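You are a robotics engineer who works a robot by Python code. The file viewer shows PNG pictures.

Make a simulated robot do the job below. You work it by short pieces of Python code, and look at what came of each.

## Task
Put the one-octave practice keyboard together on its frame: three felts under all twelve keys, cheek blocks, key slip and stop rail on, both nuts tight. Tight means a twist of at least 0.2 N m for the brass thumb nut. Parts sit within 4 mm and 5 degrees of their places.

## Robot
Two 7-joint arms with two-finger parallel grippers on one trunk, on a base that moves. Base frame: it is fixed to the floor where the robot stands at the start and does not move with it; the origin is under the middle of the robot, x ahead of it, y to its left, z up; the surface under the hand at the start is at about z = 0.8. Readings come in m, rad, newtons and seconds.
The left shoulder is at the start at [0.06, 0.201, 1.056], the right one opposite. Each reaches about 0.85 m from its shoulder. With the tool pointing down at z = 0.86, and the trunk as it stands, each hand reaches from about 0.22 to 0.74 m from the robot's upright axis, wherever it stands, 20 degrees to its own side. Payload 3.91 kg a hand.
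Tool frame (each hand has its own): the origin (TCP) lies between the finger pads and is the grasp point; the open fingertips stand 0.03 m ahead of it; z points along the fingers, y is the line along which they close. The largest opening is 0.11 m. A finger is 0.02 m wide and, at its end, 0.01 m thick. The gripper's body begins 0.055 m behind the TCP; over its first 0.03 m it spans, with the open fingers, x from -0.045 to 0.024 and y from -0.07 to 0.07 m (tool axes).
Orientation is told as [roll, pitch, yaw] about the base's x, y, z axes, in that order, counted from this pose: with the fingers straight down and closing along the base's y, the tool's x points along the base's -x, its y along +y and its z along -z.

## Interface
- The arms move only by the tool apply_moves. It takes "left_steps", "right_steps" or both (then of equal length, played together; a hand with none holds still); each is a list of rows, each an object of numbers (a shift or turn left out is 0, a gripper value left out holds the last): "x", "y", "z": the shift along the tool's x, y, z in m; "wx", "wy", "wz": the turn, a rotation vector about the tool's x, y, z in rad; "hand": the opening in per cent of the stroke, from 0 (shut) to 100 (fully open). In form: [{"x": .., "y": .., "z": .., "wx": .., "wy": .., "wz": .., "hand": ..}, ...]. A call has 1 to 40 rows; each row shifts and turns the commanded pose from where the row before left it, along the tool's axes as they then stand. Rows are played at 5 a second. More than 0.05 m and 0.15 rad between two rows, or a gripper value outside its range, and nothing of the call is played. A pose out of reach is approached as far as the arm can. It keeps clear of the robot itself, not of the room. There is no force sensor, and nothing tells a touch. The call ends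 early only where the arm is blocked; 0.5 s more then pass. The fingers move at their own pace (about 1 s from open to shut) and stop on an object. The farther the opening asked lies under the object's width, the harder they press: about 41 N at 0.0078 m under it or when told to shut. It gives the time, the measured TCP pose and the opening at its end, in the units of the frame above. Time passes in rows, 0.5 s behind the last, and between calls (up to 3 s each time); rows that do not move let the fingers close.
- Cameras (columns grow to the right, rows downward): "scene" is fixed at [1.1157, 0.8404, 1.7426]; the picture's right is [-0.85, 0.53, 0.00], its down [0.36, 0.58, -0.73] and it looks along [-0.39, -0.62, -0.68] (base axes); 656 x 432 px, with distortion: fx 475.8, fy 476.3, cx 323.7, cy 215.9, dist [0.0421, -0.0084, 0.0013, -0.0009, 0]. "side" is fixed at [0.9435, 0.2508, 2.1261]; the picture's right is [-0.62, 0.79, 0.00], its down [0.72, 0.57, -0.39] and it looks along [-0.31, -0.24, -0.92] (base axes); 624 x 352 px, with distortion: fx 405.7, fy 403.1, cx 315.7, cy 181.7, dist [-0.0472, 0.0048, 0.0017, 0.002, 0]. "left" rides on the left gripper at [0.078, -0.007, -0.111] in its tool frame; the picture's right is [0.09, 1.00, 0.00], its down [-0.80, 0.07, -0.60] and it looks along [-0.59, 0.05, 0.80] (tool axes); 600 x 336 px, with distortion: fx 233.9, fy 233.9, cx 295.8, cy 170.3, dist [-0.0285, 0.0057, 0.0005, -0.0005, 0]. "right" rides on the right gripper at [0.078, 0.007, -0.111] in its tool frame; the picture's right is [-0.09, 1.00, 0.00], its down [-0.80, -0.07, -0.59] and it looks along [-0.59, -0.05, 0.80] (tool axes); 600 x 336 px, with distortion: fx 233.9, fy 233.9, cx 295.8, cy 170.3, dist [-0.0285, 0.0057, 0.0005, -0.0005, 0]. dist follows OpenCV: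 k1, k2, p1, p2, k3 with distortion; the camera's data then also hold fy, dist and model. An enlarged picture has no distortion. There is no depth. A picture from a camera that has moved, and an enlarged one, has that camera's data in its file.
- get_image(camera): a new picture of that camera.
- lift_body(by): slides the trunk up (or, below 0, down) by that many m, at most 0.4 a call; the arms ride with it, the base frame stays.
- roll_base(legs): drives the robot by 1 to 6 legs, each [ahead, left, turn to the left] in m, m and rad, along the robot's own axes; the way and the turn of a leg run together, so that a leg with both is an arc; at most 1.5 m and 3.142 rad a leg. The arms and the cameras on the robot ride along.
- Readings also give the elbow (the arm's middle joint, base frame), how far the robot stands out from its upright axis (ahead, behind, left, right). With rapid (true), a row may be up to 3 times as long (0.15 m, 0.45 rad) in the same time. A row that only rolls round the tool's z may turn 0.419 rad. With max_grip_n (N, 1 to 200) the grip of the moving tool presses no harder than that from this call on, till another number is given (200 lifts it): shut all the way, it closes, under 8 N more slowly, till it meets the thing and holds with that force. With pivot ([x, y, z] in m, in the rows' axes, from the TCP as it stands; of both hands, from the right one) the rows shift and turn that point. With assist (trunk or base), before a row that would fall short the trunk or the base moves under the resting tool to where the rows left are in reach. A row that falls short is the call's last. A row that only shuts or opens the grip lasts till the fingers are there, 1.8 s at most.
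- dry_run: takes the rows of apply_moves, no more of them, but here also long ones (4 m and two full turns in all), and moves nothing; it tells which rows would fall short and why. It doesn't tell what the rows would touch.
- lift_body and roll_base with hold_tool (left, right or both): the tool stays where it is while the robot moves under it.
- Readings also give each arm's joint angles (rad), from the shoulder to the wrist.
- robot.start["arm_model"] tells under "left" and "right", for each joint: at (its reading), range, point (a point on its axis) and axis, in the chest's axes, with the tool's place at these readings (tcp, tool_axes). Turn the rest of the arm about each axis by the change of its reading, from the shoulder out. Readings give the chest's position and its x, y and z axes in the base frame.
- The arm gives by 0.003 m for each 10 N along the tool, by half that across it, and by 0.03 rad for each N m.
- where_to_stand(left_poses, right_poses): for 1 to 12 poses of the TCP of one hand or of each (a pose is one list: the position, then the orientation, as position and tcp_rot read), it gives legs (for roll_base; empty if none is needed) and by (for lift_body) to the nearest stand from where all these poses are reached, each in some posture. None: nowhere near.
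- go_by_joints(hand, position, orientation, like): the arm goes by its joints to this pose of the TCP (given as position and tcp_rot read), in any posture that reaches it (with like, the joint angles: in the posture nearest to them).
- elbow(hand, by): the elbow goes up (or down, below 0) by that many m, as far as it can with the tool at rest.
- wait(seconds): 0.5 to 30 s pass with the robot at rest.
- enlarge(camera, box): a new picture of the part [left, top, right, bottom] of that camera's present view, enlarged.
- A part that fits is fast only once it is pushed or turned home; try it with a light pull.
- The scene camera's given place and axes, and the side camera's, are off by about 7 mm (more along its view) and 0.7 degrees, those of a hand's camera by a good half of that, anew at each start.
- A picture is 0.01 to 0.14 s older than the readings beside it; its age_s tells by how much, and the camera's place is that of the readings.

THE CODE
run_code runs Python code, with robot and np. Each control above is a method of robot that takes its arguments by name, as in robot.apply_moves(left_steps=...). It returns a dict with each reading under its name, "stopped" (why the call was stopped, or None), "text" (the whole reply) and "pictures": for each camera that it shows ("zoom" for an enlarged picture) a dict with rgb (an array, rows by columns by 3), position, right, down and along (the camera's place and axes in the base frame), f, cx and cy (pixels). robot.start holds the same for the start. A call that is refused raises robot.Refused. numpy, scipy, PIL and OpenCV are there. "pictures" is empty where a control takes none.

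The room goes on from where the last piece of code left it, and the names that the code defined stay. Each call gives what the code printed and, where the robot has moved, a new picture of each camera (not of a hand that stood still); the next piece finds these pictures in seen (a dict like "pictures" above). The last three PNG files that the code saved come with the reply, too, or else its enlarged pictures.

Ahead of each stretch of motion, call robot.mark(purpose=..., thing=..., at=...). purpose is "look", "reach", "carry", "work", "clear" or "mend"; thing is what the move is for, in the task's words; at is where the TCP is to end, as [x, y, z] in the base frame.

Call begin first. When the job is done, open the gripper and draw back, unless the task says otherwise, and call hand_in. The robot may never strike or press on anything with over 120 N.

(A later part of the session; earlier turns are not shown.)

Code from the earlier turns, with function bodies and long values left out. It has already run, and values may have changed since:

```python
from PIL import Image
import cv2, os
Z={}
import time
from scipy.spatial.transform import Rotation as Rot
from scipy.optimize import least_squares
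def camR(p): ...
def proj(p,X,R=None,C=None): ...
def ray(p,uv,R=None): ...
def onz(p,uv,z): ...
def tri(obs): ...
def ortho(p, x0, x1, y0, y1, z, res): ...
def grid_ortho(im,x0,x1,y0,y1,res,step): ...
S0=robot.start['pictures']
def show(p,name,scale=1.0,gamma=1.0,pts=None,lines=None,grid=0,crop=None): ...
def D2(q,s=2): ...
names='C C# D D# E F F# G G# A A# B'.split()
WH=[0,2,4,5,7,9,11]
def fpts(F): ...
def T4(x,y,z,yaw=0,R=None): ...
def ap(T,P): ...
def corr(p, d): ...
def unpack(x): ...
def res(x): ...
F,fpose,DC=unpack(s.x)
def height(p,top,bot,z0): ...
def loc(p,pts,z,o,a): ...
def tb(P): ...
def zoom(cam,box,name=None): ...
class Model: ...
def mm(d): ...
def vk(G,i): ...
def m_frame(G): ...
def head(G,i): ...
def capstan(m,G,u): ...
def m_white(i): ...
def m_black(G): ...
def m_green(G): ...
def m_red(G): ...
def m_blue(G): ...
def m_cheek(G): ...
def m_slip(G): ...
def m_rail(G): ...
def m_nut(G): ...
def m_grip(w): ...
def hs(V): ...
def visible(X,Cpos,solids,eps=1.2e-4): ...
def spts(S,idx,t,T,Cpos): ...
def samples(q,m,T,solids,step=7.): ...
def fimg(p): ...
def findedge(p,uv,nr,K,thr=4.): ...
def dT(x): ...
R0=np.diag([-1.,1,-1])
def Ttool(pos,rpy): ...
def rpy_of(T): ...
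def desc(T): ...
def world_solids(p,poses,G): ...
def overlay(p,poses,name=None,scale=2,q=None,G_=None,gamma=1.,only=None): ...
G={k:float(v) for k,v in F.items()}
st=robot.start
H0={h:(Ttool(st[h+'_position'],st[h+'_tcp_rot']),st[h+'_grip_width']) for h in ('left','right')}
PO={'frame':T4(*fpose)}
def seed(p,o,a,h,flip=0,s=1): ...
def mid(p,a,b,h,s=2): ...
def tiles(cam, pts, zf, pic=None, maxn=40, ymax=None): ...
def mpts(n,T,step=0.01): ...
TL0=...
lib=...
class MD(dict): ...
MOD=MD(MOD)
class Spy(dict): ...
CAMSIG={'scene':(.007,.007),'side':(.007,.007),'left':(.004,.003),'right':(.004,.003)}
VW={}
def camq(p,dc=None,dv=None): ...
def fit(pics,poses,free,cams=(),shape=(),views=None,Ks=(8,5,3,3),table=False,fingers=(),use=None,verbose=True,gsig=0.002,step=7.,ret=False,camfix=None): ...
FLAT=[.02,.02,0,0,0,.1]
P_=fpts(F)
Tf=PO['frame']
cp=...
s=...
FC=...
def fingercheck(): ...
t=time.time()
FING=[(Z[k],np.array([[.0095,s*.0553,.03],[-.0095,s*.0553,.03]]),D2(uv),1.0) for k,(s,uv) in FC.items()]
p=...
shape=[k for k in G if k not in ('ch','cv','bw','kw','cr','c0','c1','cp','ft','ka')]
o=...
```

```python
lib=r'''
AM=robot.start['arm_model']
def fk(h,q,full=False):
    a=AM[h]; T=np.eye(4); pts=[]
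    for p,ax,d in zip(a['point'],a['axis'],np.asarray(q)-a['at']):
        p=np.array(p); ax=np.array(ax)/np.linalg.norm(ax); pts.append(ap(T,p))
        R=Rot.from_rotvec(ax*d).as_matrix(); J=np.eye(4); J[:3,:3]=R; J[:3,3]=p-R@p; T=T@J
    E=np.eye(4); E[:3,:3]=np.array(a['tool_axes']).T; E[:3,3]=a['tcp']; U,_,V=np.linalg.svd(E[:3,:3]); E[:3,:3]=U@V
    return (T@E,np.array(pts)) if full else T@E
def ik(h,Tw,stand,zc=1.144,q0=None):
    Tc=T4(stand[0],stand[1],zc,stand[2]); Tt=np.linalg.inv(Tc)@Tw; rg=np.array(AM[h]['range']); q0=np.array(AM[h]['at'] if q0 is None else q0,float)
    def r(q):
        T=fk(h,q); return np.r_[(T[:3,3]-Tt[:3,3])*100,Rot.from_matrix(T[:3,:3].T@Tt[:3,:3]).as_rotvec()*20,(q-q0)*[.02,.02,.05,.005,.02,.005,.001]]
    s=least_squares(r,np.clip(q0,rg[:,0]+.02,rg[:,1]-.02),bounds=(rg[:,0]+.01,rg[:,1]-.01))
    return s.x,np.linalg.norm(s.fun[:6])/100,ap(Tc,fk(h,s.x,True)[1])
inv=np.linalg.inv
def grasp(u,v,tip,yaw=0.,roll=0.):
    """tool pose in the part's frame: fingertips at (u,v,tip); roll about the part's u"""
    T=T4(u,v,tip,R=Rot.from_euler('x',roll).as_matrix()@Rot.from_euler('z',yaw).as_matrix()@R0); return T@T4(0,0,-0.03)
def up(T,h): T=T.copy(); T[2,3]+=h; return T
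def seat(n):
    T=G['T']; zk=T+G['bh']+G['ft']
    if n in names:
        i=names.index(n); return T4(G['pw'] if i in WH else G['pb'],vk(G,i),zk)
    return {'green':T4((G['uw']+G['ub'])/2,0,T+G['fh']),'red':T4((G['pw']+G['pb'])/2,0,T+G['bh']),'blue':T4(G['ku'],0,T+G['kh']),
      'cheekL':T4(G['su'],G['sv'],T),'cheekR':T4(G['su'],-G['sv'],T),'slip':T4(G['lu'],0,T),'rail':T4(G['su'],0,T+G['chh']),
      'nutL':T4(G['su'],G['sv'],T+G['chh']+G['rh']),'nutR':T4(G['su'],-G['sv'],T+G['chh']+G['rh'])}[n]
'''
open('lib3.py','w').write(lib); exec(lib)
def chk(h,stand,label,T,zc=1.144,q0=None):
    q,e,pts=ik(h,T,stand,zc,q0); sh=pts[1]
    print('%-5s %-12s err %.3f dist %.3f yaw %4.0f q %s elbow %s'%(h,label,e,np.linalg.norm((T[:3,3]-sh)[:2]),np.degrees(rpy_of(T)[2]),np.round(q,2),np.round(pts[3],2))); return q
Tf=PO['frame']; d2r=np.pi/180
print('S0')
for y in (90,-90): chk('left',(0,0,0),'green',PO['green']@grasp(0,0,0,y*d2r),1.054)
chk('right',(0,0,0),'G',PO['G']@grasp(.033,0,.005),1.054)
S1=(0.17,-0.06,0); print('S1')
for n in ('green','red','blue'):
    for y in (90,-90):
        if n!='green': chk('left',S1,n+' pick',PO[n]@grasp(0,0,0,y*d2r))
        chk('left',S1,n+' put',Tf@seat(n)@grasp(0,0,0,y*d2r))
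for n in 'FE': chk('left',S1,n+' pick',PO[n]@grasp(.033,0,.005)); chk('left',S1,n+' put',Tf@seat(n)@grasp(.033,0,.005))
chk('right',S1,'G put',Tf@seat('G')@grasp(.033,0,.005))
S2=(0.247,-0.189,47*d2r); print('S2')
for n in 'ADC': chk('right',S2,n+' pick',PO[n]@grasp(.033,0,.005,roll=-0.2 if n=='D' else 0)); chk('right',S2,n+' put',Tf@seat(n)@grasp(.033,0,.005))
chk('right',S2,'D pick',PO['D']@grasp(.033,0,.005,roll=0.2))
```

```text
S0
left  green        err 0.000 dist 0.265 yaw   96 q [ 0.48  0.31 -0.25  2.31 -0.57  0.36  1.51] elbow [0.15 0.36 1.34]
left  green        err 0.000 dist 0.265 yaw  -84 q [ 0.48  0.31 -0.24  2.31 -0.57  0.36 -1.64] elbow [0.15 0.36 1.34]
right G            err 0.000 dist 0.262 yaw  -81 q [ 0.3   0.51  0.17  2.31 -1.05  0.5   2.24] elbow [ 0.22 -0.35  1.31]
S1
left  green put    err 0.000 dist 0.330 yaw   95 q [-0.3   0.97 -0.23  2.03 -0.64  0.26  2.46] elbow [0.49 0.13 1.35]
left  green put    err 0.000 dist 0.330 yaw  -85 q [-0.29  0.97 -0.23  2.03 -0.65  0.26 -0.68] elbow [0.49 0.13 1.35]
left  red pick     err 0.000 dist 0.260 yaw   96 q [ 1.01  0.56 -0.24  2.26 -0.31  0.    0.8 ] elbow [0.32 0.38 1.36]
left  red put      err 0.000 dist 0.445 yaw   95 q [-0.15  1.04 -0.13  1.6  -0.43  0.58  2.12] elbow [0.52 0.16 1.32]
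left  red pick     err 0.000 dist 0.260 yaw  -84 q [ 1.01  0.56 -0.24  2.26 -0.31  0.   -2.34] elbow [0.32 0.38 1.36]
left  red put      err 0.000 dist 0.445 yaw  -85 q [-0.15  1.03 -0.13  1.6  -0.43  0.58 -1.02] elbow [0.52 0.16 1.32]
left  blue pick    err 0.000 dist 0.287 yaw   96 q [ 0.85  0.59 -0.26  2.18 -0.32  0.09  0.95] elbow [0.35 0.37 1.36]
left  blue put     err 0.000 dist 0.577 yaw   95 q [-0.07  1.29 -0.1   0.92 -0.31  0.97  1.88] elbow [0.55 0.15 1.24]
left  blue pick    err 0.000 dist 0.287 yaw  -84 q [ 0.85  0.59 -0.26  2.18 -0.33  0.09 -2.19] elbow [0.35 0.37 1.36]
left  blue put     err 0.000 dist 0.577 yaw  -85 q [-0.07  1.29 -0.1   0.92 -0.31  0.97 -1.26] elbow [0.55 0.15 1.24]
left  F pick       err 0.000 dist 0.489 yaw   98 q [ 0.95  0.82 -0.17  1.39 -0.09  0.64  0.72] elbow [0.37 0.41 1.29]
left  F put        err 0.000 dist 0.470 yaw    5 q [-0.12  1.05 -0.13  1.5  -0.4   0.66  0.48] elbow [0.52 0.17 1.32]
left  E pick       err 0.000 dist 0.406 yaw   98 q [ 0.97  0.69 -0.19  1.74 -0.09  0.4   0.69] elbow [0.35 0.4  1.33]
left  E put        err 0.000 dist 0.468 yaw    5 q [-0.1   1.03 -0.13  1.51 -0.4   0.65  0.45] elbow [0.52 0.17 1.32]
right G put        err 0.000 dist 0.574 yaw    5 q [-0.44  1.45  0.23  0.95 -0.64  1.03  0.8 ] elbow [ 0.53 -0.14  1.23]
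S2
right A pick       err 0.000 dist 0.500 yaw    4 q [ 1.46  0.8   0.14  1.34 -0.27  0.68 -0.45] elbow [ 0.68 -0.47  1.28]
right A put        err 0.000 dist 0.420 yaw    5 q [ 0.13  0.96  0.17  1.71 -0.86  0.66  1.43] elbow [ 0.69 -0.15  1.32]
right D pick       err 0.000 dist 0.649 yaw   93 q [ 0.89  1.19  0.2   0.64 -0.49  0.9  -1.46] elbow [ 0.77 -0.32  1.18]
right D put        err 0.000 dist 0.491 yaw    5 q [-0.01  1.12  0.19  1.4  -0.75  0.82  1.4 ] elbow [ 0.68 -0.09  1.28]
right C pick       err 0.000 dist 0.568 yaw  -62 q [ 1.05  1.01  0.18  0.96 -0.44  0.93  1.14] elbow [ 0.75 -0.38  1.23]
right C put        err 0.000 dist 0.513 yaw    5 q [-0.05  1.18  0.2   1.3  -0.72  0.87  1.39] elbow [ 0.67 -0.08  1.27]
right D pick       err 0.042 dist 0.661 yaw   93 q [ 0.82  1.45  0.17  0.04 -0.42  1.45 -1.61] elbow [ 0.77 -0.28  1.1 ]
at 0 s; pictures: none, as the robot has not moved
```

```python
lib=r'''
def Tcam(p): return T4(*p['position'],R=camR(p).T)
if 'HE' not in globals():
    HE={h:inv(H0[h][0])@Tcam(S0[h]) for h in ('left','right')}
    CMD={h:np.r_[st[h+'_position'],st[h+'_tcp_rot'],0.11] for h in ('left','right')}
    ST=dict(st); HANDS=dict(H0); NV=[0]; PIC={}; LOG=[]
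def Tv(v): return Ttool(v[:3],v[3:6])
def vec(T,w,near=None):
    v=np.r_[T[:3,3],rpy_of(T),w]
    if near is not None: v[5]+=2*np.pi*np.round((near-v[5])/(2*np.pi))
    return v
def note(r,quiet=False):
    ST.update({k:v for k,v in r.items() if k!='pictures'}); NV[0]+=1; PIC.clear()
    for h in ('left','right'):
        if h+'_position' in r: HANDS[h]=(Ttool(r[h+'_position'],r[h+'_tcp_rot']),r[h+'_grip_width'])
    if r.get('stopped'): print('STOPPED:',r['stopped'],'\n',r['text'])
def status(hs=('left','right')):
    for h in hs:
        m=vec(HANDS[h][0],HANDS[h][1],CMD[h][5]); print(h,'at',m,'minus cmd (mm,mrad)',np.round((m-CMD[h])[:6]*1000,1),'q',ST[h+'_joint angles'],'elbow',ST[h+'_elbow'])
    print('t',ST['t'],'chest',ST['chest position'],'base',ST['robot x, y, heading'])
def look(cam):
    if cam not in PIC:
        p=robot.get_image(camera=cam)['pictures'][cam]; p['cam']=cam
        if cam in HE: HANDS[cam]=(Tcam(p)@inv(HE[cam]),HANDS[cam][1]); p['view']=cam+str(NV[0])
        p['hands']=dict(HANDS); PIC[cam]=p
    return PIC[cam]
def zoom(cam,box,name=None):
    b=look(cam); p=robot.enlarge(camera=cam,box=[int(round(b_)) for b_ in box])['pictures']['zoom']; p['cam']=cam; p['hands']=dict(HANDS)
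    if cam in HE: p['view']=b['view']
    if name: Z[name]=p
    return p
def curve(W,blend):
    W=np.array(W,float); sc=lambda d:max(np.linalg.norm(d[:3]),np.linalg.norm(d[3:6])/3.1,1e-9); P=[W[0]]
    for i in range(1,len(W)-1):
        a,b=W[i-1]-W[i],W[i+1]-W[i]; r=blend[i-1] if np.ndim(blend) else blend
        A=W[i]+a*min(r/sc(a),1 if i==1 else .5); B=W[i]+b*min(r/sc(b),1 if i==len(W)-2 else .5)
        P+=list(np.linspace(P[-1],A,30)[1:])+[(1-t)**2*A+2*t*(1-t)*W[i]+t*t*B for t in np.linspace(0,1,30)[1:]]
    P+=list(np.linspace(P[-1],W[-1],30)[1:]); P=np.array(P)
    return P,np.r_[0,np.cumsum([sc(d) for d in np.diff(P,axis=0)])]
def profile(n,ramp=2.5):
    k=np.arange(n)+.5; s=np.minimum(1,np.minimum(k+.3,n-k+.1)/ramp); return np.cumsum(s)/s.sum()
def nrows(L,v):
    for n in range(1,200):
        if L*np.diff(np.r_[0,profile(n)]).max()<=v: return n
def mkrows(V,v0):
    rows=[]; T=Tv(v0); w=v0[6]
    for x in V:
        T2=Tv(x); D=inv(T)@T2; rv=Rot.from_matrix(D[:3,:3]).as_rotvec(); T=T2
        r=dict(zip(('x','y','z','wx','wy','wz'),[round(float(a),6) for a in np.r_[D[:3,3],rv]]))
        if abs(x[6]-w)>1e-6: r['hand']=round(float(np.clip(x[6]/0.0011,0,100)),2); w=x[6]
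        rows.append(r)
    return rows
def plan(left=None,right=None,v=0.044,blend=0.04,n=None):
    Cv={}
    for h,W in (('left',left),('right',right)):
        if W is not None: Cv[h]=curve([CMD[h]]+list(W),blend[h] if isinstance(blend,dict) else blend)
    n=n or max(nrows(s[-1],v) for P,s in Cv.values()); out={}
    for h,(P,s) in Cv.items():
        V=np.stack([np.interp(profile(n)*s[-1],s,P[:,j]) for j in range(7)],1); V[-1]=P[-1]
        # the opening changes in steps of at least 6 mm
        w=CMD[h][6]
        for i in range(n):
            if abs(V[i,6]-P[-1,6])<0.006 and abs(w-P[-1,6])>1e-6 and (np.abs(V[i:,6]-P[-1,6])<0.006).all(): w=P[-1,6]
            elif abs(V[i,6]-w)>=0.006: w=V[i,6]
            V[i,6]=w
        out[h]=V
    return out
def play(pl,dry=False,check=True,**kw):
    a={h+'_steps':mkrows(V,CMD[h]) for h,V in pl.items()}; n=len(next(iter(pl.values())))
    if dry or check:
        d=robot.dry_run(**a)
        if dry: print(n,'rows;',d['text']); return d
        if not OKDRY(d): raise RuntimeError(d['text'])
    r=robot.apply_moves(**a,**kw); note(r); LOG.append((ST['t'],{h:V[-1].copy() for h,V in pl.items()},dict(HANDS)))
    if r.get('stopped'): raise RuntimeError('stopped')
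    for h,V in pl.items(): CMD[h]=V[-1].copy()
    return r
def move(left=None,right=None,v=0.044,blend=0.04,n=None,dry=False,**kw): return play(plan(left,right,v,blend,n),dry=dry,**kw)
def hand(**ws):
    kw={k:ws.pop(k) for k in list(ws) if k not in ('left','right')}
    pl={h:np.array([np.r_[CMD[h][:6],w]]) for h,w in ws.items()}
    return play(pl,check=False,**kw)
def mark(purpose,thing,at): robot.mark(purpose=purpose,thing=thing,at=[round(float(a),4) for a in at[:3]])
def lifted(v,dz=None,z=None,w=None):
    v=np.array(v,float); v[2]=v[2]+dz if z is None else z
    if w is not None: v[6]=w
    return v
'''
open('lib4.py','w').write(lib); exec(lib)
GR={'green':grasp(0,0,-0.002,np.pi/2),'G':grasp(.035,0,.004)}
gl=vec(up(PO['green']@GR['green'],0.03),0.078); gr=vec(up(PO['G']@GR['G'],0.035),0.03)
print(gl,gr)
pl=plan([lifted(gl,0.05),gl],[lifted(gr,0.05),gr],blend=0.05)
d=play(pl,dry=True); print(d); print(pl['left'])
```

```text
[0.2577 0.3758 0.8715 0.     0.     1.6838 0.078 ] [ 0.3183 -0.2412  0.8702  0.      0.     -1.4216  0.03  ]
16 rows; every row is in reach
{'stopped': None, 'text': 'every row is in reach', 'every row is in reach': '', 'pictures': {}}
[[ 0.4166  0.1536  1.1244 -0.001   0.002   0.041   0.11  ]
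 [ 0.4077  0.166   1.113  -0.0009  0.0018  0.1333  0.11  ]
 [ 0.3953  0.1834  1.0972 -0.0008  0.0017  0.2616  0.11  ]
 [ 0.3829  0.2007  1.0814 -0.0008  0.0015  0.3898  0.1026]
 [ 0.3705  0.2181  1.0655 -0.0007  0.0014  0.518   0.1026]
 [ 0.3581  0.2354  1.0497 -0.0006  0.0012  0.6462  0.1026]
 [ 0.3457  0.2528  1.0338 -0.0005  0.0011  0.7744  0.0953]
 [ 0.3333  0.2701  1.018  -0.0005  0.0009  0.9027  0.0953]
 [ 0.3208  0.2875  1.0022 -0.0004  0.0008  1.0309  0.0953]
 [ 0.3084  0.3048  0.9863 -0.0003  0.0006  1.1591  0.088 ]
 [ 0.296   0.3222  0.9705 -0.0002  0.0005  1.2873  0.088 ]
 [ 0.2836  0.3395  0.9547 -0.0002  0.0003  1.4155  0.078 ]
 [ 0.2712  0.3569  0.9387 -0.0001  0.0002  1.5438  0.078 ]
 [ 0.2602  0.3722  0.9075 -0.      0.      1.6574  0.078 ]
 [ 0.2578  0.3756  0.8814 -0.      0.      1.6822  0.078 ]
 [ 0.2577  0.3758  0.8715  0.      0.      1.6838  0.078 ]]
at 0 s; pictures: scene, side
```

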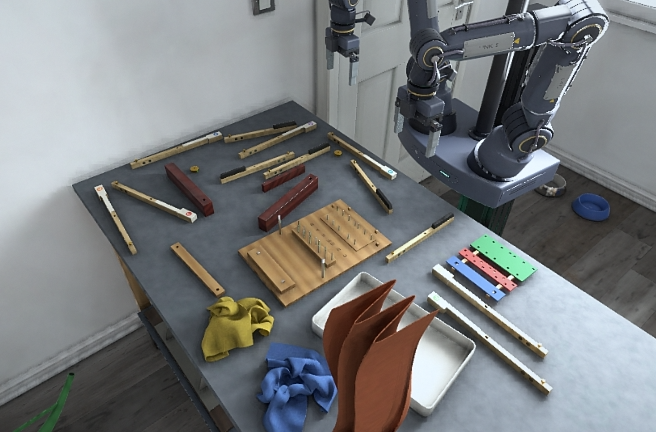

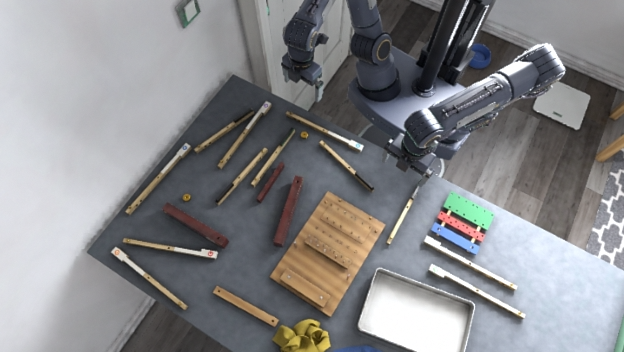

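```python
OKDRY=lambda d:d['text'].startswith('every row is in reach')
mark('reach','green felt (left hand) and key G (right hand)',gl)
r=play(pl); print(r['text']); status()
```

```text
t: 4.3
left_position: [0.2589, 0.3732, 0.8727]
left_tcp_rot: [-0.002, 0.001, 1.686]
left_grip_width: 0.0781
left_joint angles: [0.126, 0.225, -0.592, 2.316, -0.337, 0.431, 1.285]
left_elbow: [0.1329, 0.322, 1.3629]
right_position: [0.3175, -0.2422, 0.8707]
right_tcp_rot: [-0.004, 0.002, -1.414]
right_grip_width: 0.0298
right_joint angles: [0.117, 0.375, -0.007, 2.318, -0.735, 0.525, 1.948]
right_elbow: [0.184, -0.3202, 1.3487]
left joints allow a turn about the tool's z of: [4.712, -3.142]
right joints allow a turn about the tool's z of: [2.793, -5.411]
trunk travel left (down, up): [-0.5, 0.09]
robot x, y, heading: [-0.0029, -0.0023, -0.004]
stands out: [0.377, 0.287, 0.424, 0.389]
chest position: [0.0015, -0.0001, 1.0543]
chest axes: [[1.0, 0.0, -0.0012], [0.0, 1.0, -0.0002], [0.0012, 0.0002, 1.0]]
left at [ 0.2589  0.3732  0.8727 -0.002   0.001   1.686   0.0781] minus cmd (mm,mrad) [ 1.2 -2.6  1.2 -2.   1.   2.2] q [0.126, 0.225, -0.592, 2.316, -0.337, 0.431, 1.285] elbow [0.1329, 0.322, 1.3629]
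right at [ 0.3175 -0.2422  0.8707 -0.004   0.002  -1.414   0.0298] minus cmd (mm,mrad) [-0.8 -1.   0.5 -4.   2.   7.6] q [0.117, 0.375, -0.007, 2.318, -0.735, 0.525, 1.948] elbow [0.184, -0.3202, 1.3487]
t 4.3 chest [0.0015, -0.0001, 1.0543] base [-0.0029, -0.0023, -0.004]
at 4 s; pictures: scene, right, left, side
```

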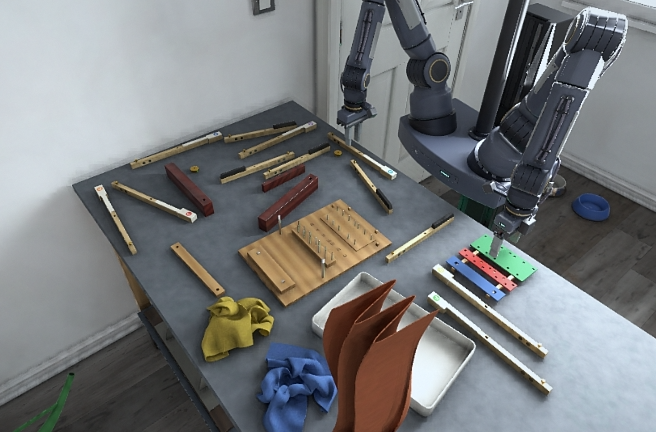

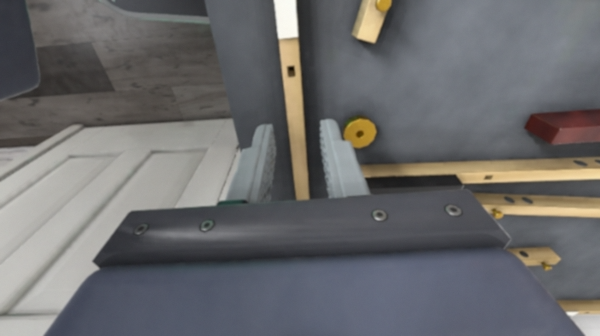

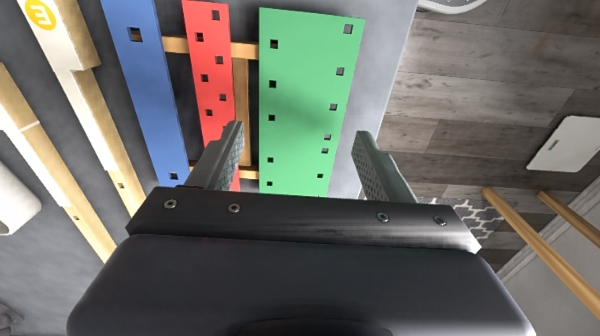

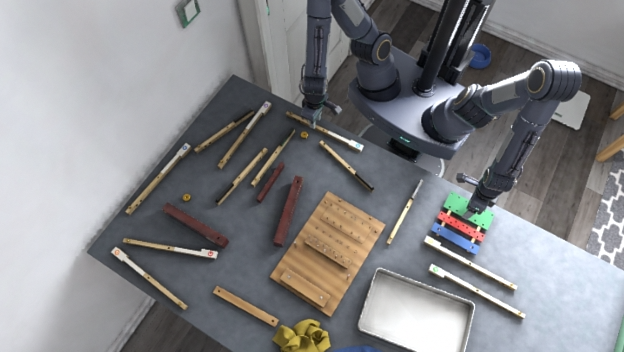

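```python
lib=r'''
def shots(cam,nm,zf=3.,poses=None,maxn=8,near=None,rad=0.15):
    poses=poses or PO; b=look(cam); q=camq(b); sol=world_solids(b,{k:poses[k] for k in poses},G); pts=[]
    for n in nm:
        m=MOD[n](G); idx,t,uv,nr=samples(q,m,poses[n],sol,step=3)
        if len(idx): pts.append(spts(m.S,idx,t,poses[n],q['position'])[0])
    pts=np.concatenate(pts)
    if near is not None: pts=pts[np.linalg.norm(pts-np.asarray(near)[:3],axis=1)<rad]
    return tiles(cam,pts,zf,pic=b,maxn=maxn)
def truetool(h):
    b=look(h); T=b['hands'][h][0].copy(); dv=VW.get(b['view'],np.zeros(6))
    T[:3,:3]=Rot.from_rotvec(dv[3:]).as_matrix()@T[:3,:3]; T[:3,3]+=dv[:3]; return T
def sethands(pics):
    for p in pics:
        if p['cam'] in HE: p['tt']=truetool(p['cam'])
def world_solids(p,poses,G):
    sol=[]
    for n,T in poses.items(): sol+=[ap(T,V) for V in MOD[n](G).sol]
    return sol+grip_solids(p)+list(p.get('extra',[]))
def grip_solids(p):
    sol=[]
    for h,(T,w) in p.get('hands',{}).items():
        if h==p['cam'] and p.get('view') in VW:
            dv=VW[p['view']]; T=T.copy(); T[:3,:3]=Rot.from_rotvec(dv[3:]).as_matrix()@T[:3,:3]; T[:3,3]+=dv[:3]
        sol+=[ap(T,V) for V in m_grip(w).sol]
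    return sol
def montage(ims,name,cols=2):
    w=max(i.width for i in ims); h=max(i.height for i in ims); M=Image.new('RGB',(w*cols,h*((len(ims)+cols-1)//cols)))
    for k,i in enumerate(ims): M.paste(i,(w*(k%cols),h*(k//cols)))
    M.save(name)
def errs(A,B):
    "pose A minus pose B, in B's axes: mm, mrad"
    D=inv(B)@A; return np.round(np.r_[D[:3,3],Rot.from_matrix(D[:3,:3]).as_rotvec()]*1000,2)
'''
open('lib5.py','w').write(lib); exec(lib)
s=open('lib2.py').read().replace("            for h,(T,w) in p.get('hands',{}).items(): sol+=[ap(T,V) for V in m_grip(w).sol]\n","            sol+=grip_solids(p)\n").replace("VW={}\n","VW=globals().get('VW',{})\n"); open('lib2.py','w').write(s); exec(s)
VS=[.003]*3+[.006]*3
T1={}
for h,nm in (('left',['green','red','blue','E','F']),('right',['G','nut1','k2','k3','slip'])):
    b=look(h); o=fit([b],PO,{},views=VS,Ks=(6,4,2,2),step=4)
    T1[h]=shots(h,nm,3.5); o=fit(T1[h],PO,{},views=VS,Ks=(6,4,3))
    print(h,o[('v',b['view'])][0]*1000,o[('v',b['view'])][1]*1000,'true-cmd',(vec(truetool(h),0)-CMD[h])[:6]*1000,'read-cmd',(vec(HANDS[h][0],0)-CMD[h])[:6]*1000)
montage([overlay(p,PO,scale=1) for p in T1['left']],'a.png'); montage([overlay(p,PO,scale=1) for p in T1['right']],'b.png')
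p=zoom('left',[190,30,300,130],'l_bar'); show(p,'c.png',2,grid=50)
```

```text
le/E n95 m0.31  le/F n44 m0.28  le/blue n112 m0.17  le/green n143 m0.16  le/red n105 m0.30
le/E n277 m0.45  le/F n112 m0.08  le/blue n426 m0.51  le/green n359 m0.26  le/red n296 m0.20
left [ 2.9183  0.8054  1.9148  0.6764  1.968  -0.5299] [0.0263 0.0625 0.0642 0.7093 0.3633 0.4408] true-cmd [ 1.5982 -0.837   3.2164 -2.3823  1.7723  2.9055] read-cmd [-1.3201 -1.6424  1.3016 -4.2586  2.6723  3.4312]
ri/G n162 m0.34  ri/k2 n29 m0.27  ri/k3 n112 m0.36  ri/nut1 n36 m0.33  ri/slip n39 m0.24
ri/G n850 m0.44  ri/k2 n131 m0.26  ri/k3 n411 m0.50  ri/nut1 n143 m0.62  ri/slip n82 m0.69
right [ 1.3901  1.5487  1.8306 -3.3748 -0.246   2.4032] [0.0248 0.0499 0.0735 0.8404 0.4369 0.1933] true-cmd [ 1.2028  0.1482  1.7456 -3.195   0.1104  6.2363] read-cmd [-0.1873 -1.4005 -0.0849 -2.9195  3.4829  3.8336]
at 4 s; pictures: a.png, b.png, c.png
```

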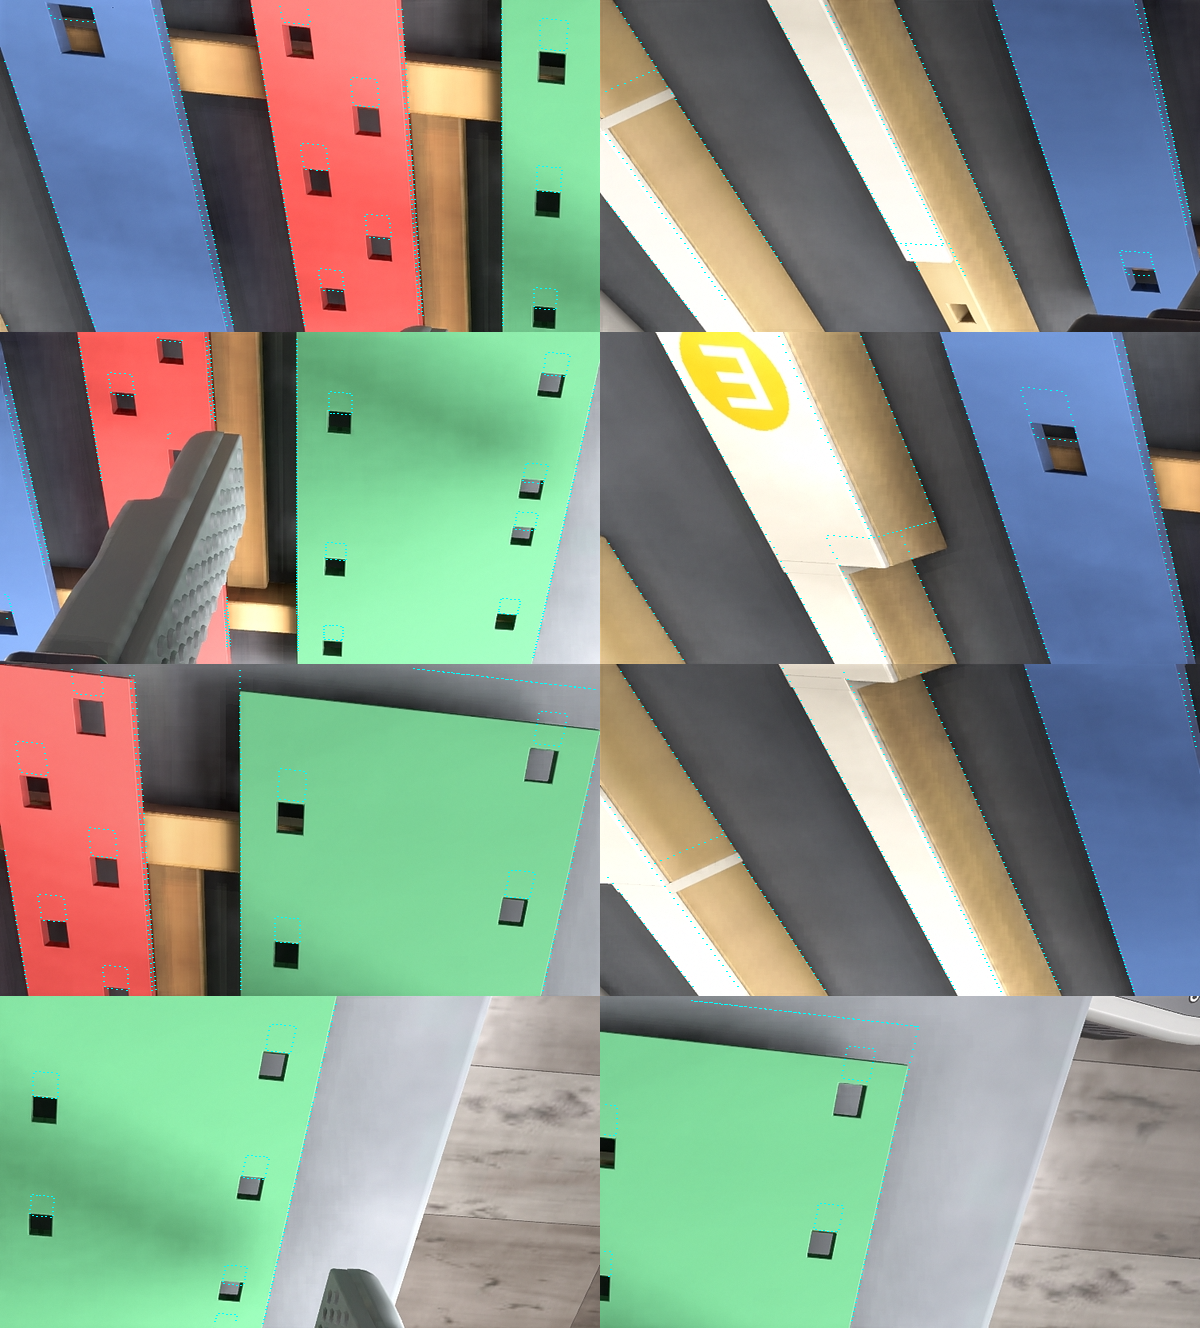

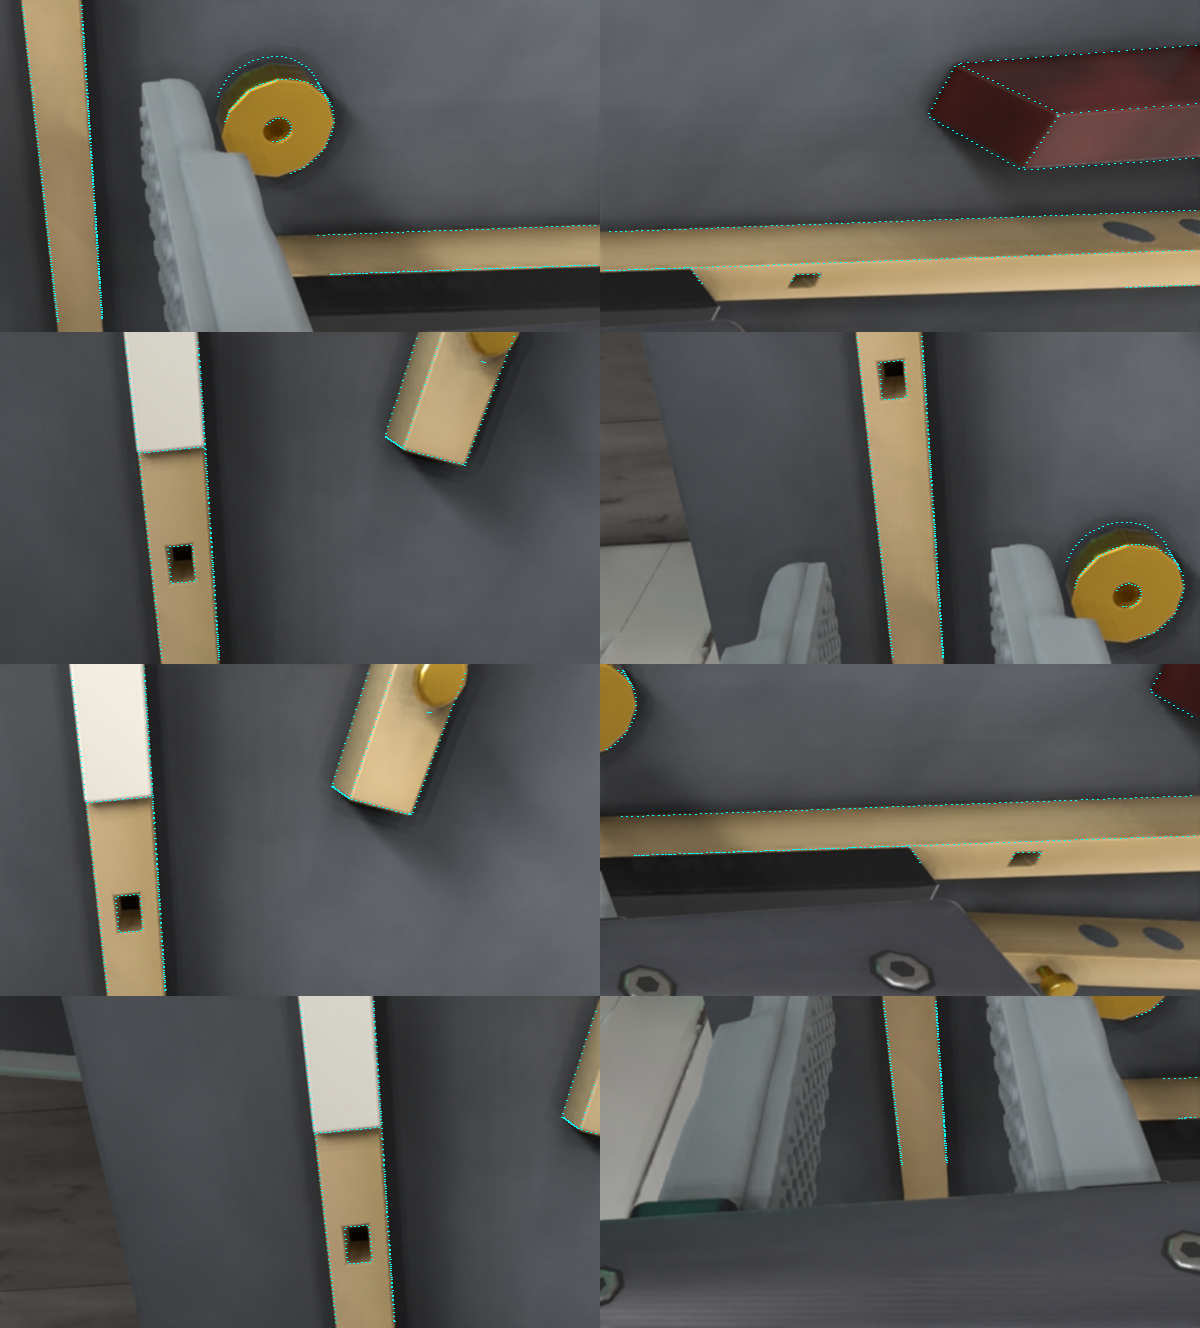

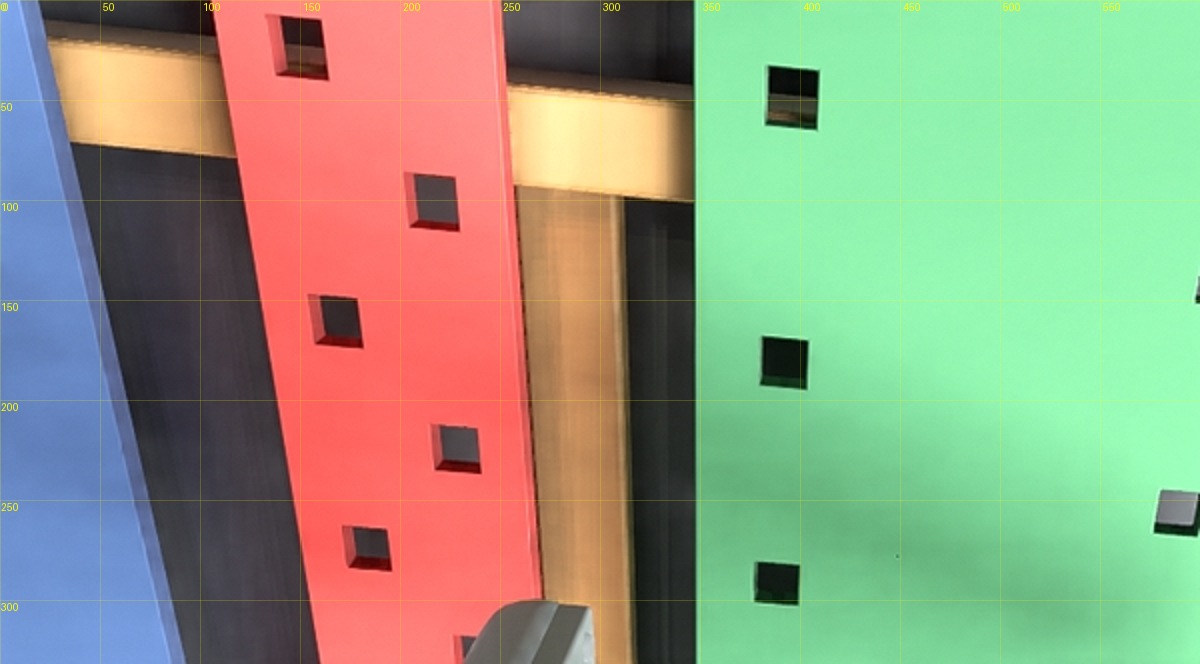

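```python
lib=r'''
def coarse(p,poses,nm,axes,rng=0.008,step=0.0007,others=None):
    "best common shift of the parts nm along the two given world axes, by edge strength"
    q=camq(p); sol=world_solids(p,others or poses,G); F=fimg(p); Xs=[]; Ns=[]; Ws=[]
    for n in nm:
        m=MOD[n](G); idx,t,uv,nr=samples(q,m,poses[n],sol,step=2.5)
        if len(idx): Xs.append(spts(m.S,idx,t,poses[n],q['position'])[0]); Ns.append(nr); Ws.append(1/np.sqrt(1+np.bincount(idx)[idx]/3))
    X=np.concatenate(Xs); N=np.concatenate(Ns); Wt=np.concatenate(Ws); best=[]
    def at(uv): return cv2.remap(F,uv[None,:,0].astype(np.float32),uv[None,:,1].astype(np.float32),cv2.INTER_LINEAR,borderMode=cv2.BORDER_REPLICATE)[0]
    g=np.arange(-rng,rng+1e-9,step)
    for a in g:
        for b in g:
            d=a*np.asarray(axes[0])+b*np.asarray(axes[1]); uv=proj(q,X+d)
            best.append(((Wt*np.sqrt(np.minimum(np.linalg.norm(at(uv+N)-at(uv-N),axis=1),80))).sum()/Wt.sum(),*d))
    best=np.array(best); return best[best[:,0].argmax(),1:]
XY=((1,0,0),(0,1,0))
def locate(h,nm,zf=3.5,maxn=6,poses=None,near=None,rad=.15,vs=None,rng=0.008,start=None):
    poses=poses or PO; b=look(h); VW[b['view']]=np.zeros(6) if start is None else np.array(start,float)
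    d=coarse(b,poses,nm,XY,rng); VW[b['view']][:3]-=d
    fit([b],poses,{},views=vs or VS,Ks=(2.5,2,1.5),step=4,use=nm,verbose=False)
    T=shots(h,nm,zf,poses,maxn,near,rad); o=fit(T,poses,{},views=vs or VS,Ks=(5,3,2.5),use=nm)
    print(h,'view',np.round(o[('v',b['view'])][0]*1000,2),'sd',np.round(o[('v',b['view'])][1]*1000,2),'true-cmd',np.round((vec(truetool(h),0,CMD[h][5])-CMD[h])[:6]*1000,2))
    return T
'''
open('lib6.py','w').write(lib); exec(lib)
T1['left']=locate('left',['green','red','blue','E','F'],maxn=8)
ALL=TL0+T1['left']+T1['right']
G['nh']=0.0125
FL={k:([.02,.02,0.002,0,0,.1] if k in('green','red','blue') else FLAT) for k in PO}
o=fit(ALL,PO,FL,cams=['scene','side','left','right'],shape=shape+['ft'],table=True,Ks=(3,2.5,2.5),step=10,fingers=FING,views=[.001]*3+[.0025]*3,verbose=False)
print(DC); print({k:np.round(v*1000,1) for k,v in VW.items()}); print({k:float(round(v*1000,2)) for k,v in G.items()})
fingercheck(); print(desc(PO['frame']),o['zt'],[PO[n][2,3] for n in ('green','red','blue')])
for h in ('left','right'): print(h,'true-cmd',np.round((vec(truetool(h),0,CMD[h][5])-CMD[h])[:6]*1000,2))
montage([overlay(p,PO,scale=1) for p in T1['left']],'a.png')
```

```text
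le/E n308 m0.19  le/F n102 m0.06  le/blue n553 m0.52  le/green n566 m0.54  le/red n524 m0.28
left view [ 3.52 -4.79  2.16 -0.5   2.27 -1.67] sd [0.02 0.04 0.05 0.5  0.3  0.2 ] true-cmd [ 2.2  -6.43  3.46 -1.95  2.9   1.77]
{'scene': array([ 0.0011,  0.0027, -0.0067,  0.0049,  0.0021, -0.0192]), 'side': array([ 0.004 ,  0.0019, -0.0013, -0.0029,  0.0005,  0.0079]), 'left': array([-0.0015,  0.0024,  0.    , -0.0018,  0.0026, -0.0038]), 'right': array([-0.0069, -0.0011,  0.0025, -0.0014, -0.0003,  0.0055])}
{'left0': array([-1.1, -0.4, -0.9, -1.2,  0.2, -0. ]), 'right0': array([-1.1,  1.6, -0.2, -1.1, -0.2,  0.2]), 'left1': array([ 1.8, -2.9,  1. , -0.8,  2.5, -0.6]), 'right1': array([ 0.3,  1.5,  0.1, -1.9, -0.2,  2.1])}
{'L': 354.05, 'W': 114.52, 'T': 11.15, 'f0': 29.79, 'f1': 101.42, 'fw': 81.64, 'fh': 4.09, 'b0': 170.36, 'b1': 200.13, 'bw': 81.54, 'bh': 14.07, 'k0': 301.1, 'k1': 342.69, 'kw': 81.48, 'kh': 14.14, 'pitch': 13.6, 'uw': 42.83, 'ub': 90.82, 'pw': 180.68, 'pb': 192.68, 'fp': 16.09, 'bp': 24.72, 'su': 227.42, 'sv': 98.25, 'sh': 69.15, 'ku': 321.08, 'kv': 59.85, 'cu': 40.04, 'cv': 98.18, 'ch': 8.93, 'lu': 9.21, 'lv': 59.87, 'pr': 1.57, 'sr': 2.93, 'pa': 3.21, 'ph': 7.0, 'ka': 3.6, 'wk': 12.14, 'hk': 17.39, 'pt': 1.77, 'wf': 160.48, 'hl': 50.79, 'wp': 19.99, 'wt': 159.45, 'hg': 0.77, 'hu': 6.83, 'hv': 4.88, 'cp': 19.0, 'cr': 4.0, 'c0': 5.0, 'c1': 7.5, 'bf': 118.36, 'be': 31.99, 'bt': 147.43, 'sw': 8.18, 'sb': 6.0, 'shh': 13.97, 'ft': 3.62, 'g0': -33.97, 'g1': 34.06, 'r0': -13.94, 'r1': 13.97, 'bl': 15.94, 'fl': 81.21, 'fhu': 5.38, 'fhv': 5.25, 'bhu': 8.38, 'chf': 224.33, 'chr': 21.92, 'chw': 14.71, 'chh': 44.44, 'cho': 6.98, 'slw': 7.01, 'sll': 81.27, 'slh': 27.0, 'rw': 11.9, 'rl': 112.59, 'rh': 11.07, 'rr': 3.75, 'nr': 12.84, 'nh': 12.48, 'ni': 3.08}
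l_fa [  9.5 -55.4  30.   -9.3 -55.3  30. ]
l_fb [ 9.5 55.4 30.  -9.6 55.3 30. ]
r_fa [  9.5 -55.3  30.   -9.7 -55.4  30. ]
r_fb [ 9.5 55.4 30.  -9.2 55.3 30. ]
[0.4847 0.0682 0.7989 0.     0.     0.096 ] (array([-0.0023]), array([0.0007])) [np.float64(0.8102921643322648), np.float64(0.8105930941582465), np.float64(0.8106510394072348)]
left true-cmd [ 0.43 -4.56  2.33 -1.72  3.18  2.87]
right true-cmd [ 0.14  0.07 -0.03 -3.05  1.6   5.9 ]
at 4 s; pictures: a.png
```

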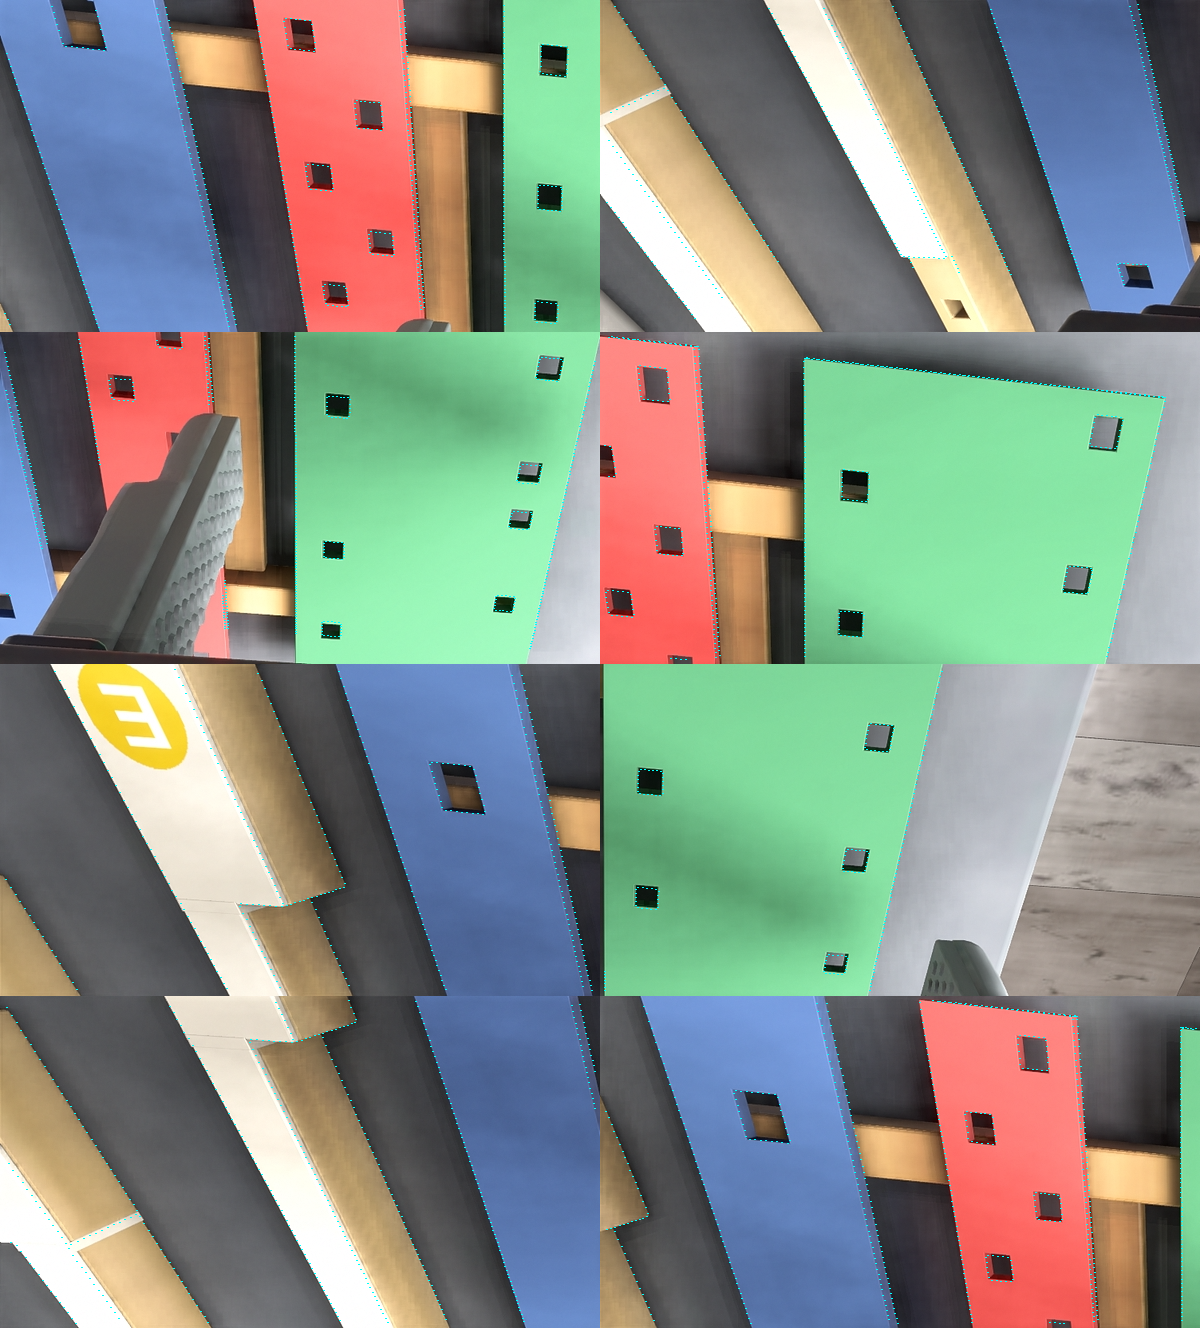

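```python
q=camq(Z['l_bar']); Tb=PO['blue']; zt_=Tb[2,3]+G['ft']
for a,b in [((87,250),(103,250)),((160,600),(173,600))]:
    u0=ap(inv(Tb),onz(q,D2(a),zt_))[0,0]; print('felt thickness',[ (t,round((ap(inv(Tb),onz(q,D2(b),zt_-t*1e-3))[0,0]-u0)*1000,2)) for t in (2.5,3,3.5,4,4.5)])
BI={}
def setbias(h): BI[h]=(vec(truetool(h),0,CMD[h][5])-CMD[h])[:6]; return BI[h]
def aim(h,Td,w=None,near=None):
    v=vec(Td,CMD[h][6] if w is None else w,CMD[h][5] if near is None else near); v[:6]-=BI[h]; return v
for h in ('left','right'): setbias(h)
gl=aim('left',PO['green']@GR['green']); gr=aim('right',PO['G']@GR['G']); print(gl,gr)
mark('reach','green felt (left hand) and key G (right hand)',gl)
move([lifted(gl,0.015),gl],[lifted(gr,0.02),gr],v=0.012,blend=0.008); status()
```

```text
felt thickness [(2.5, np.float64(-0.51)), (3, np.float64(-0.27)), (3.5, np.float64(-0.02)), (4, np.float64(0.22)), (4.5, np.float64(0.47))]
felt thickness [(2.5, np.float64(-0.38)), (3, np.float64(-0.13)), (3.5, np.float64(0.11)), (4, np.float64(0.36)), (4.5, np.float64(0.61))]
[ 0.2553  0.3825  0.836   0.0017 -0.0032  1.6824  0.078 ] [ 0.3171 -0.2413  0.8329  0.0031 -0.0016 -1.4268  0.03  ]
left at [ 0.2558  0.3827  0.8364  0.005  -0.003   1.687   0.0781] minus cmd (mm,mrad) [0.5 0.2 0.4 3.3 0.2 4.6] q [0.255, 0.37, -0.541, 2.304, -0.262, 0.286, 1.187] elbow [0.1774, 0.3378, 1.3422]
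right at [ 0.3151 -0.2404  0.8344  0.001  -0.004  -1.421   0.0298] minus cmd (mm,mrad) [-2.   0.9  1.5 -2.1 -2.4  5.8] q [0.084, 0.504, -0.093, 2.332, -0.915, 0.386, 2.126] elbow [0.2253, -0.3147, 1.3301]
t 5.9 chest [0.0021, 0.0009, 1.0556] base [-0.0029, -0.0023, -0.004]
at 6 s; pictures: scene, right, left, side
```

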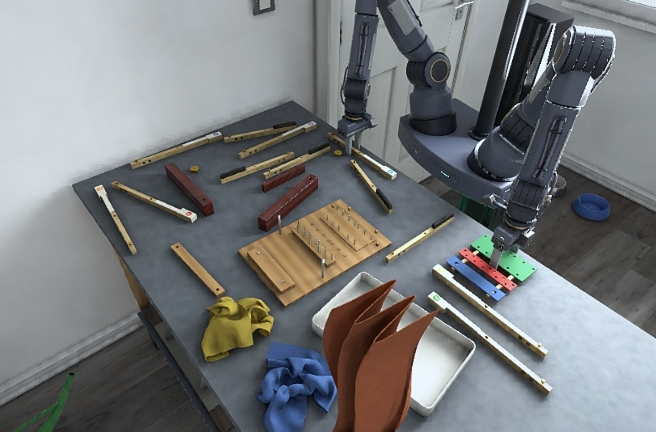

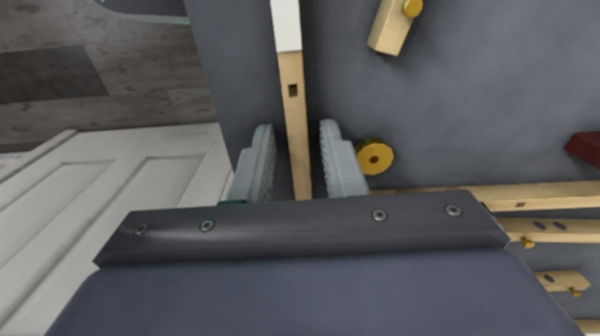

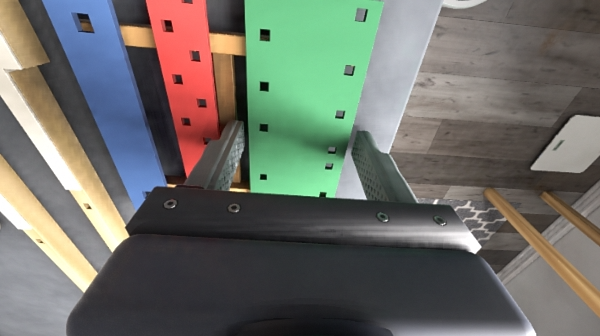

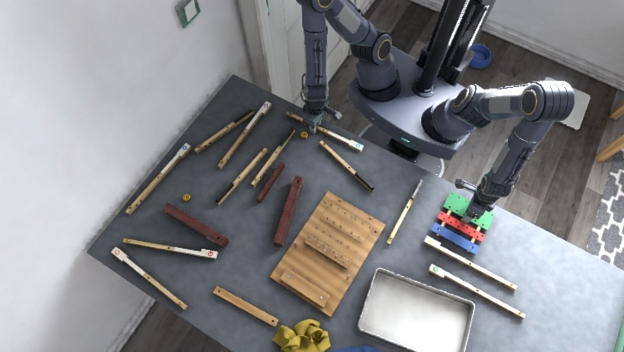

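```python
T2={}
for h,nm,n in (('left',['green','red','blue','E','F'],'green'),('right',['G','nut1','k2','k3','slip'],'G')):
    T2[h]=locate(h,nm); print(h,'tool vs wanted',errs(truetool(h),PO[n]@GR[n]))
ims=[]
for nme,h,box in (('l_fc','left',[195,105,265,175]),('l_fd','left',[330,115,400,185]),('r_fc','right',[240,108,360,176])):
    p=zoom(h,box,nme); w=HANDS[h][1]/2+.0003; T=truetool(h)
    ims.append(show(camq(p),None,1.5,pts=ap(T,[[a*.0095,s*w,.03] for a in (1,-1) for s in (1,-1)]),grid=50))
montage(ims,'a.png')
p=zoom('scene',[465,225,535,272],'s_gg'); T=truetool('left'); w=HANDS['left'][1]/2
show(camq(p),'b.png',2,pts=ap(T,[[a*.0095,s*(w+d),.03] for a in (1,-1) for s in (1,-1) for d in (0,.01)]))
p=zoom('scene',[315,125,385,172],'s_gr'); T=truetool('right'); w=HANDS['right'][1]/2
show(camq(p),'c.png',2,pts=ap(T,[[a*.0095,s*(w+d),.03] for a in (1,-1) for s in (1,-1) for d in (0,.01)]),gamma=.7)
print(HANDS['left'][1],HANDS['right'][1])
```

```text
le/E n133 m0.46  le/blue n303 m0.04  le/green n402 m0.40  le/red n366 m0.12
left view [ 1.24 -4.14 -0.66 -1.02  1.5  -0.12] sd [0.02 0.03 0.05 0.64 0.37 0.27] true-cmd [-0.37 -2.21  0.64  3.49  1.86  4.25]
left tool vs wanted [-2.42  0.53  1.68 -5.21 -1.31 -1.38]
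ri/G n431 m0.23  ri/k2 n124 m0.57  ri/k3 n6 m0.15  ri/nut1 n95 m0.84  ri/slip n20 m0.36
right view [ 0.71  0.85  0.2  -0.66 -0.04  1.72] sd [0.02 0.03 0.07 0.97 0.52 0.27] true-cmd [-0.71  1.17  1.24 -1.53 -2.72  3.47]
right tool vs wanted [ 1.21 -0.67 -1.27 -1.52 -4.32  2.43]
0.0781 0.0298
at 6 s; pictures: a.png, b.png, c.png
```

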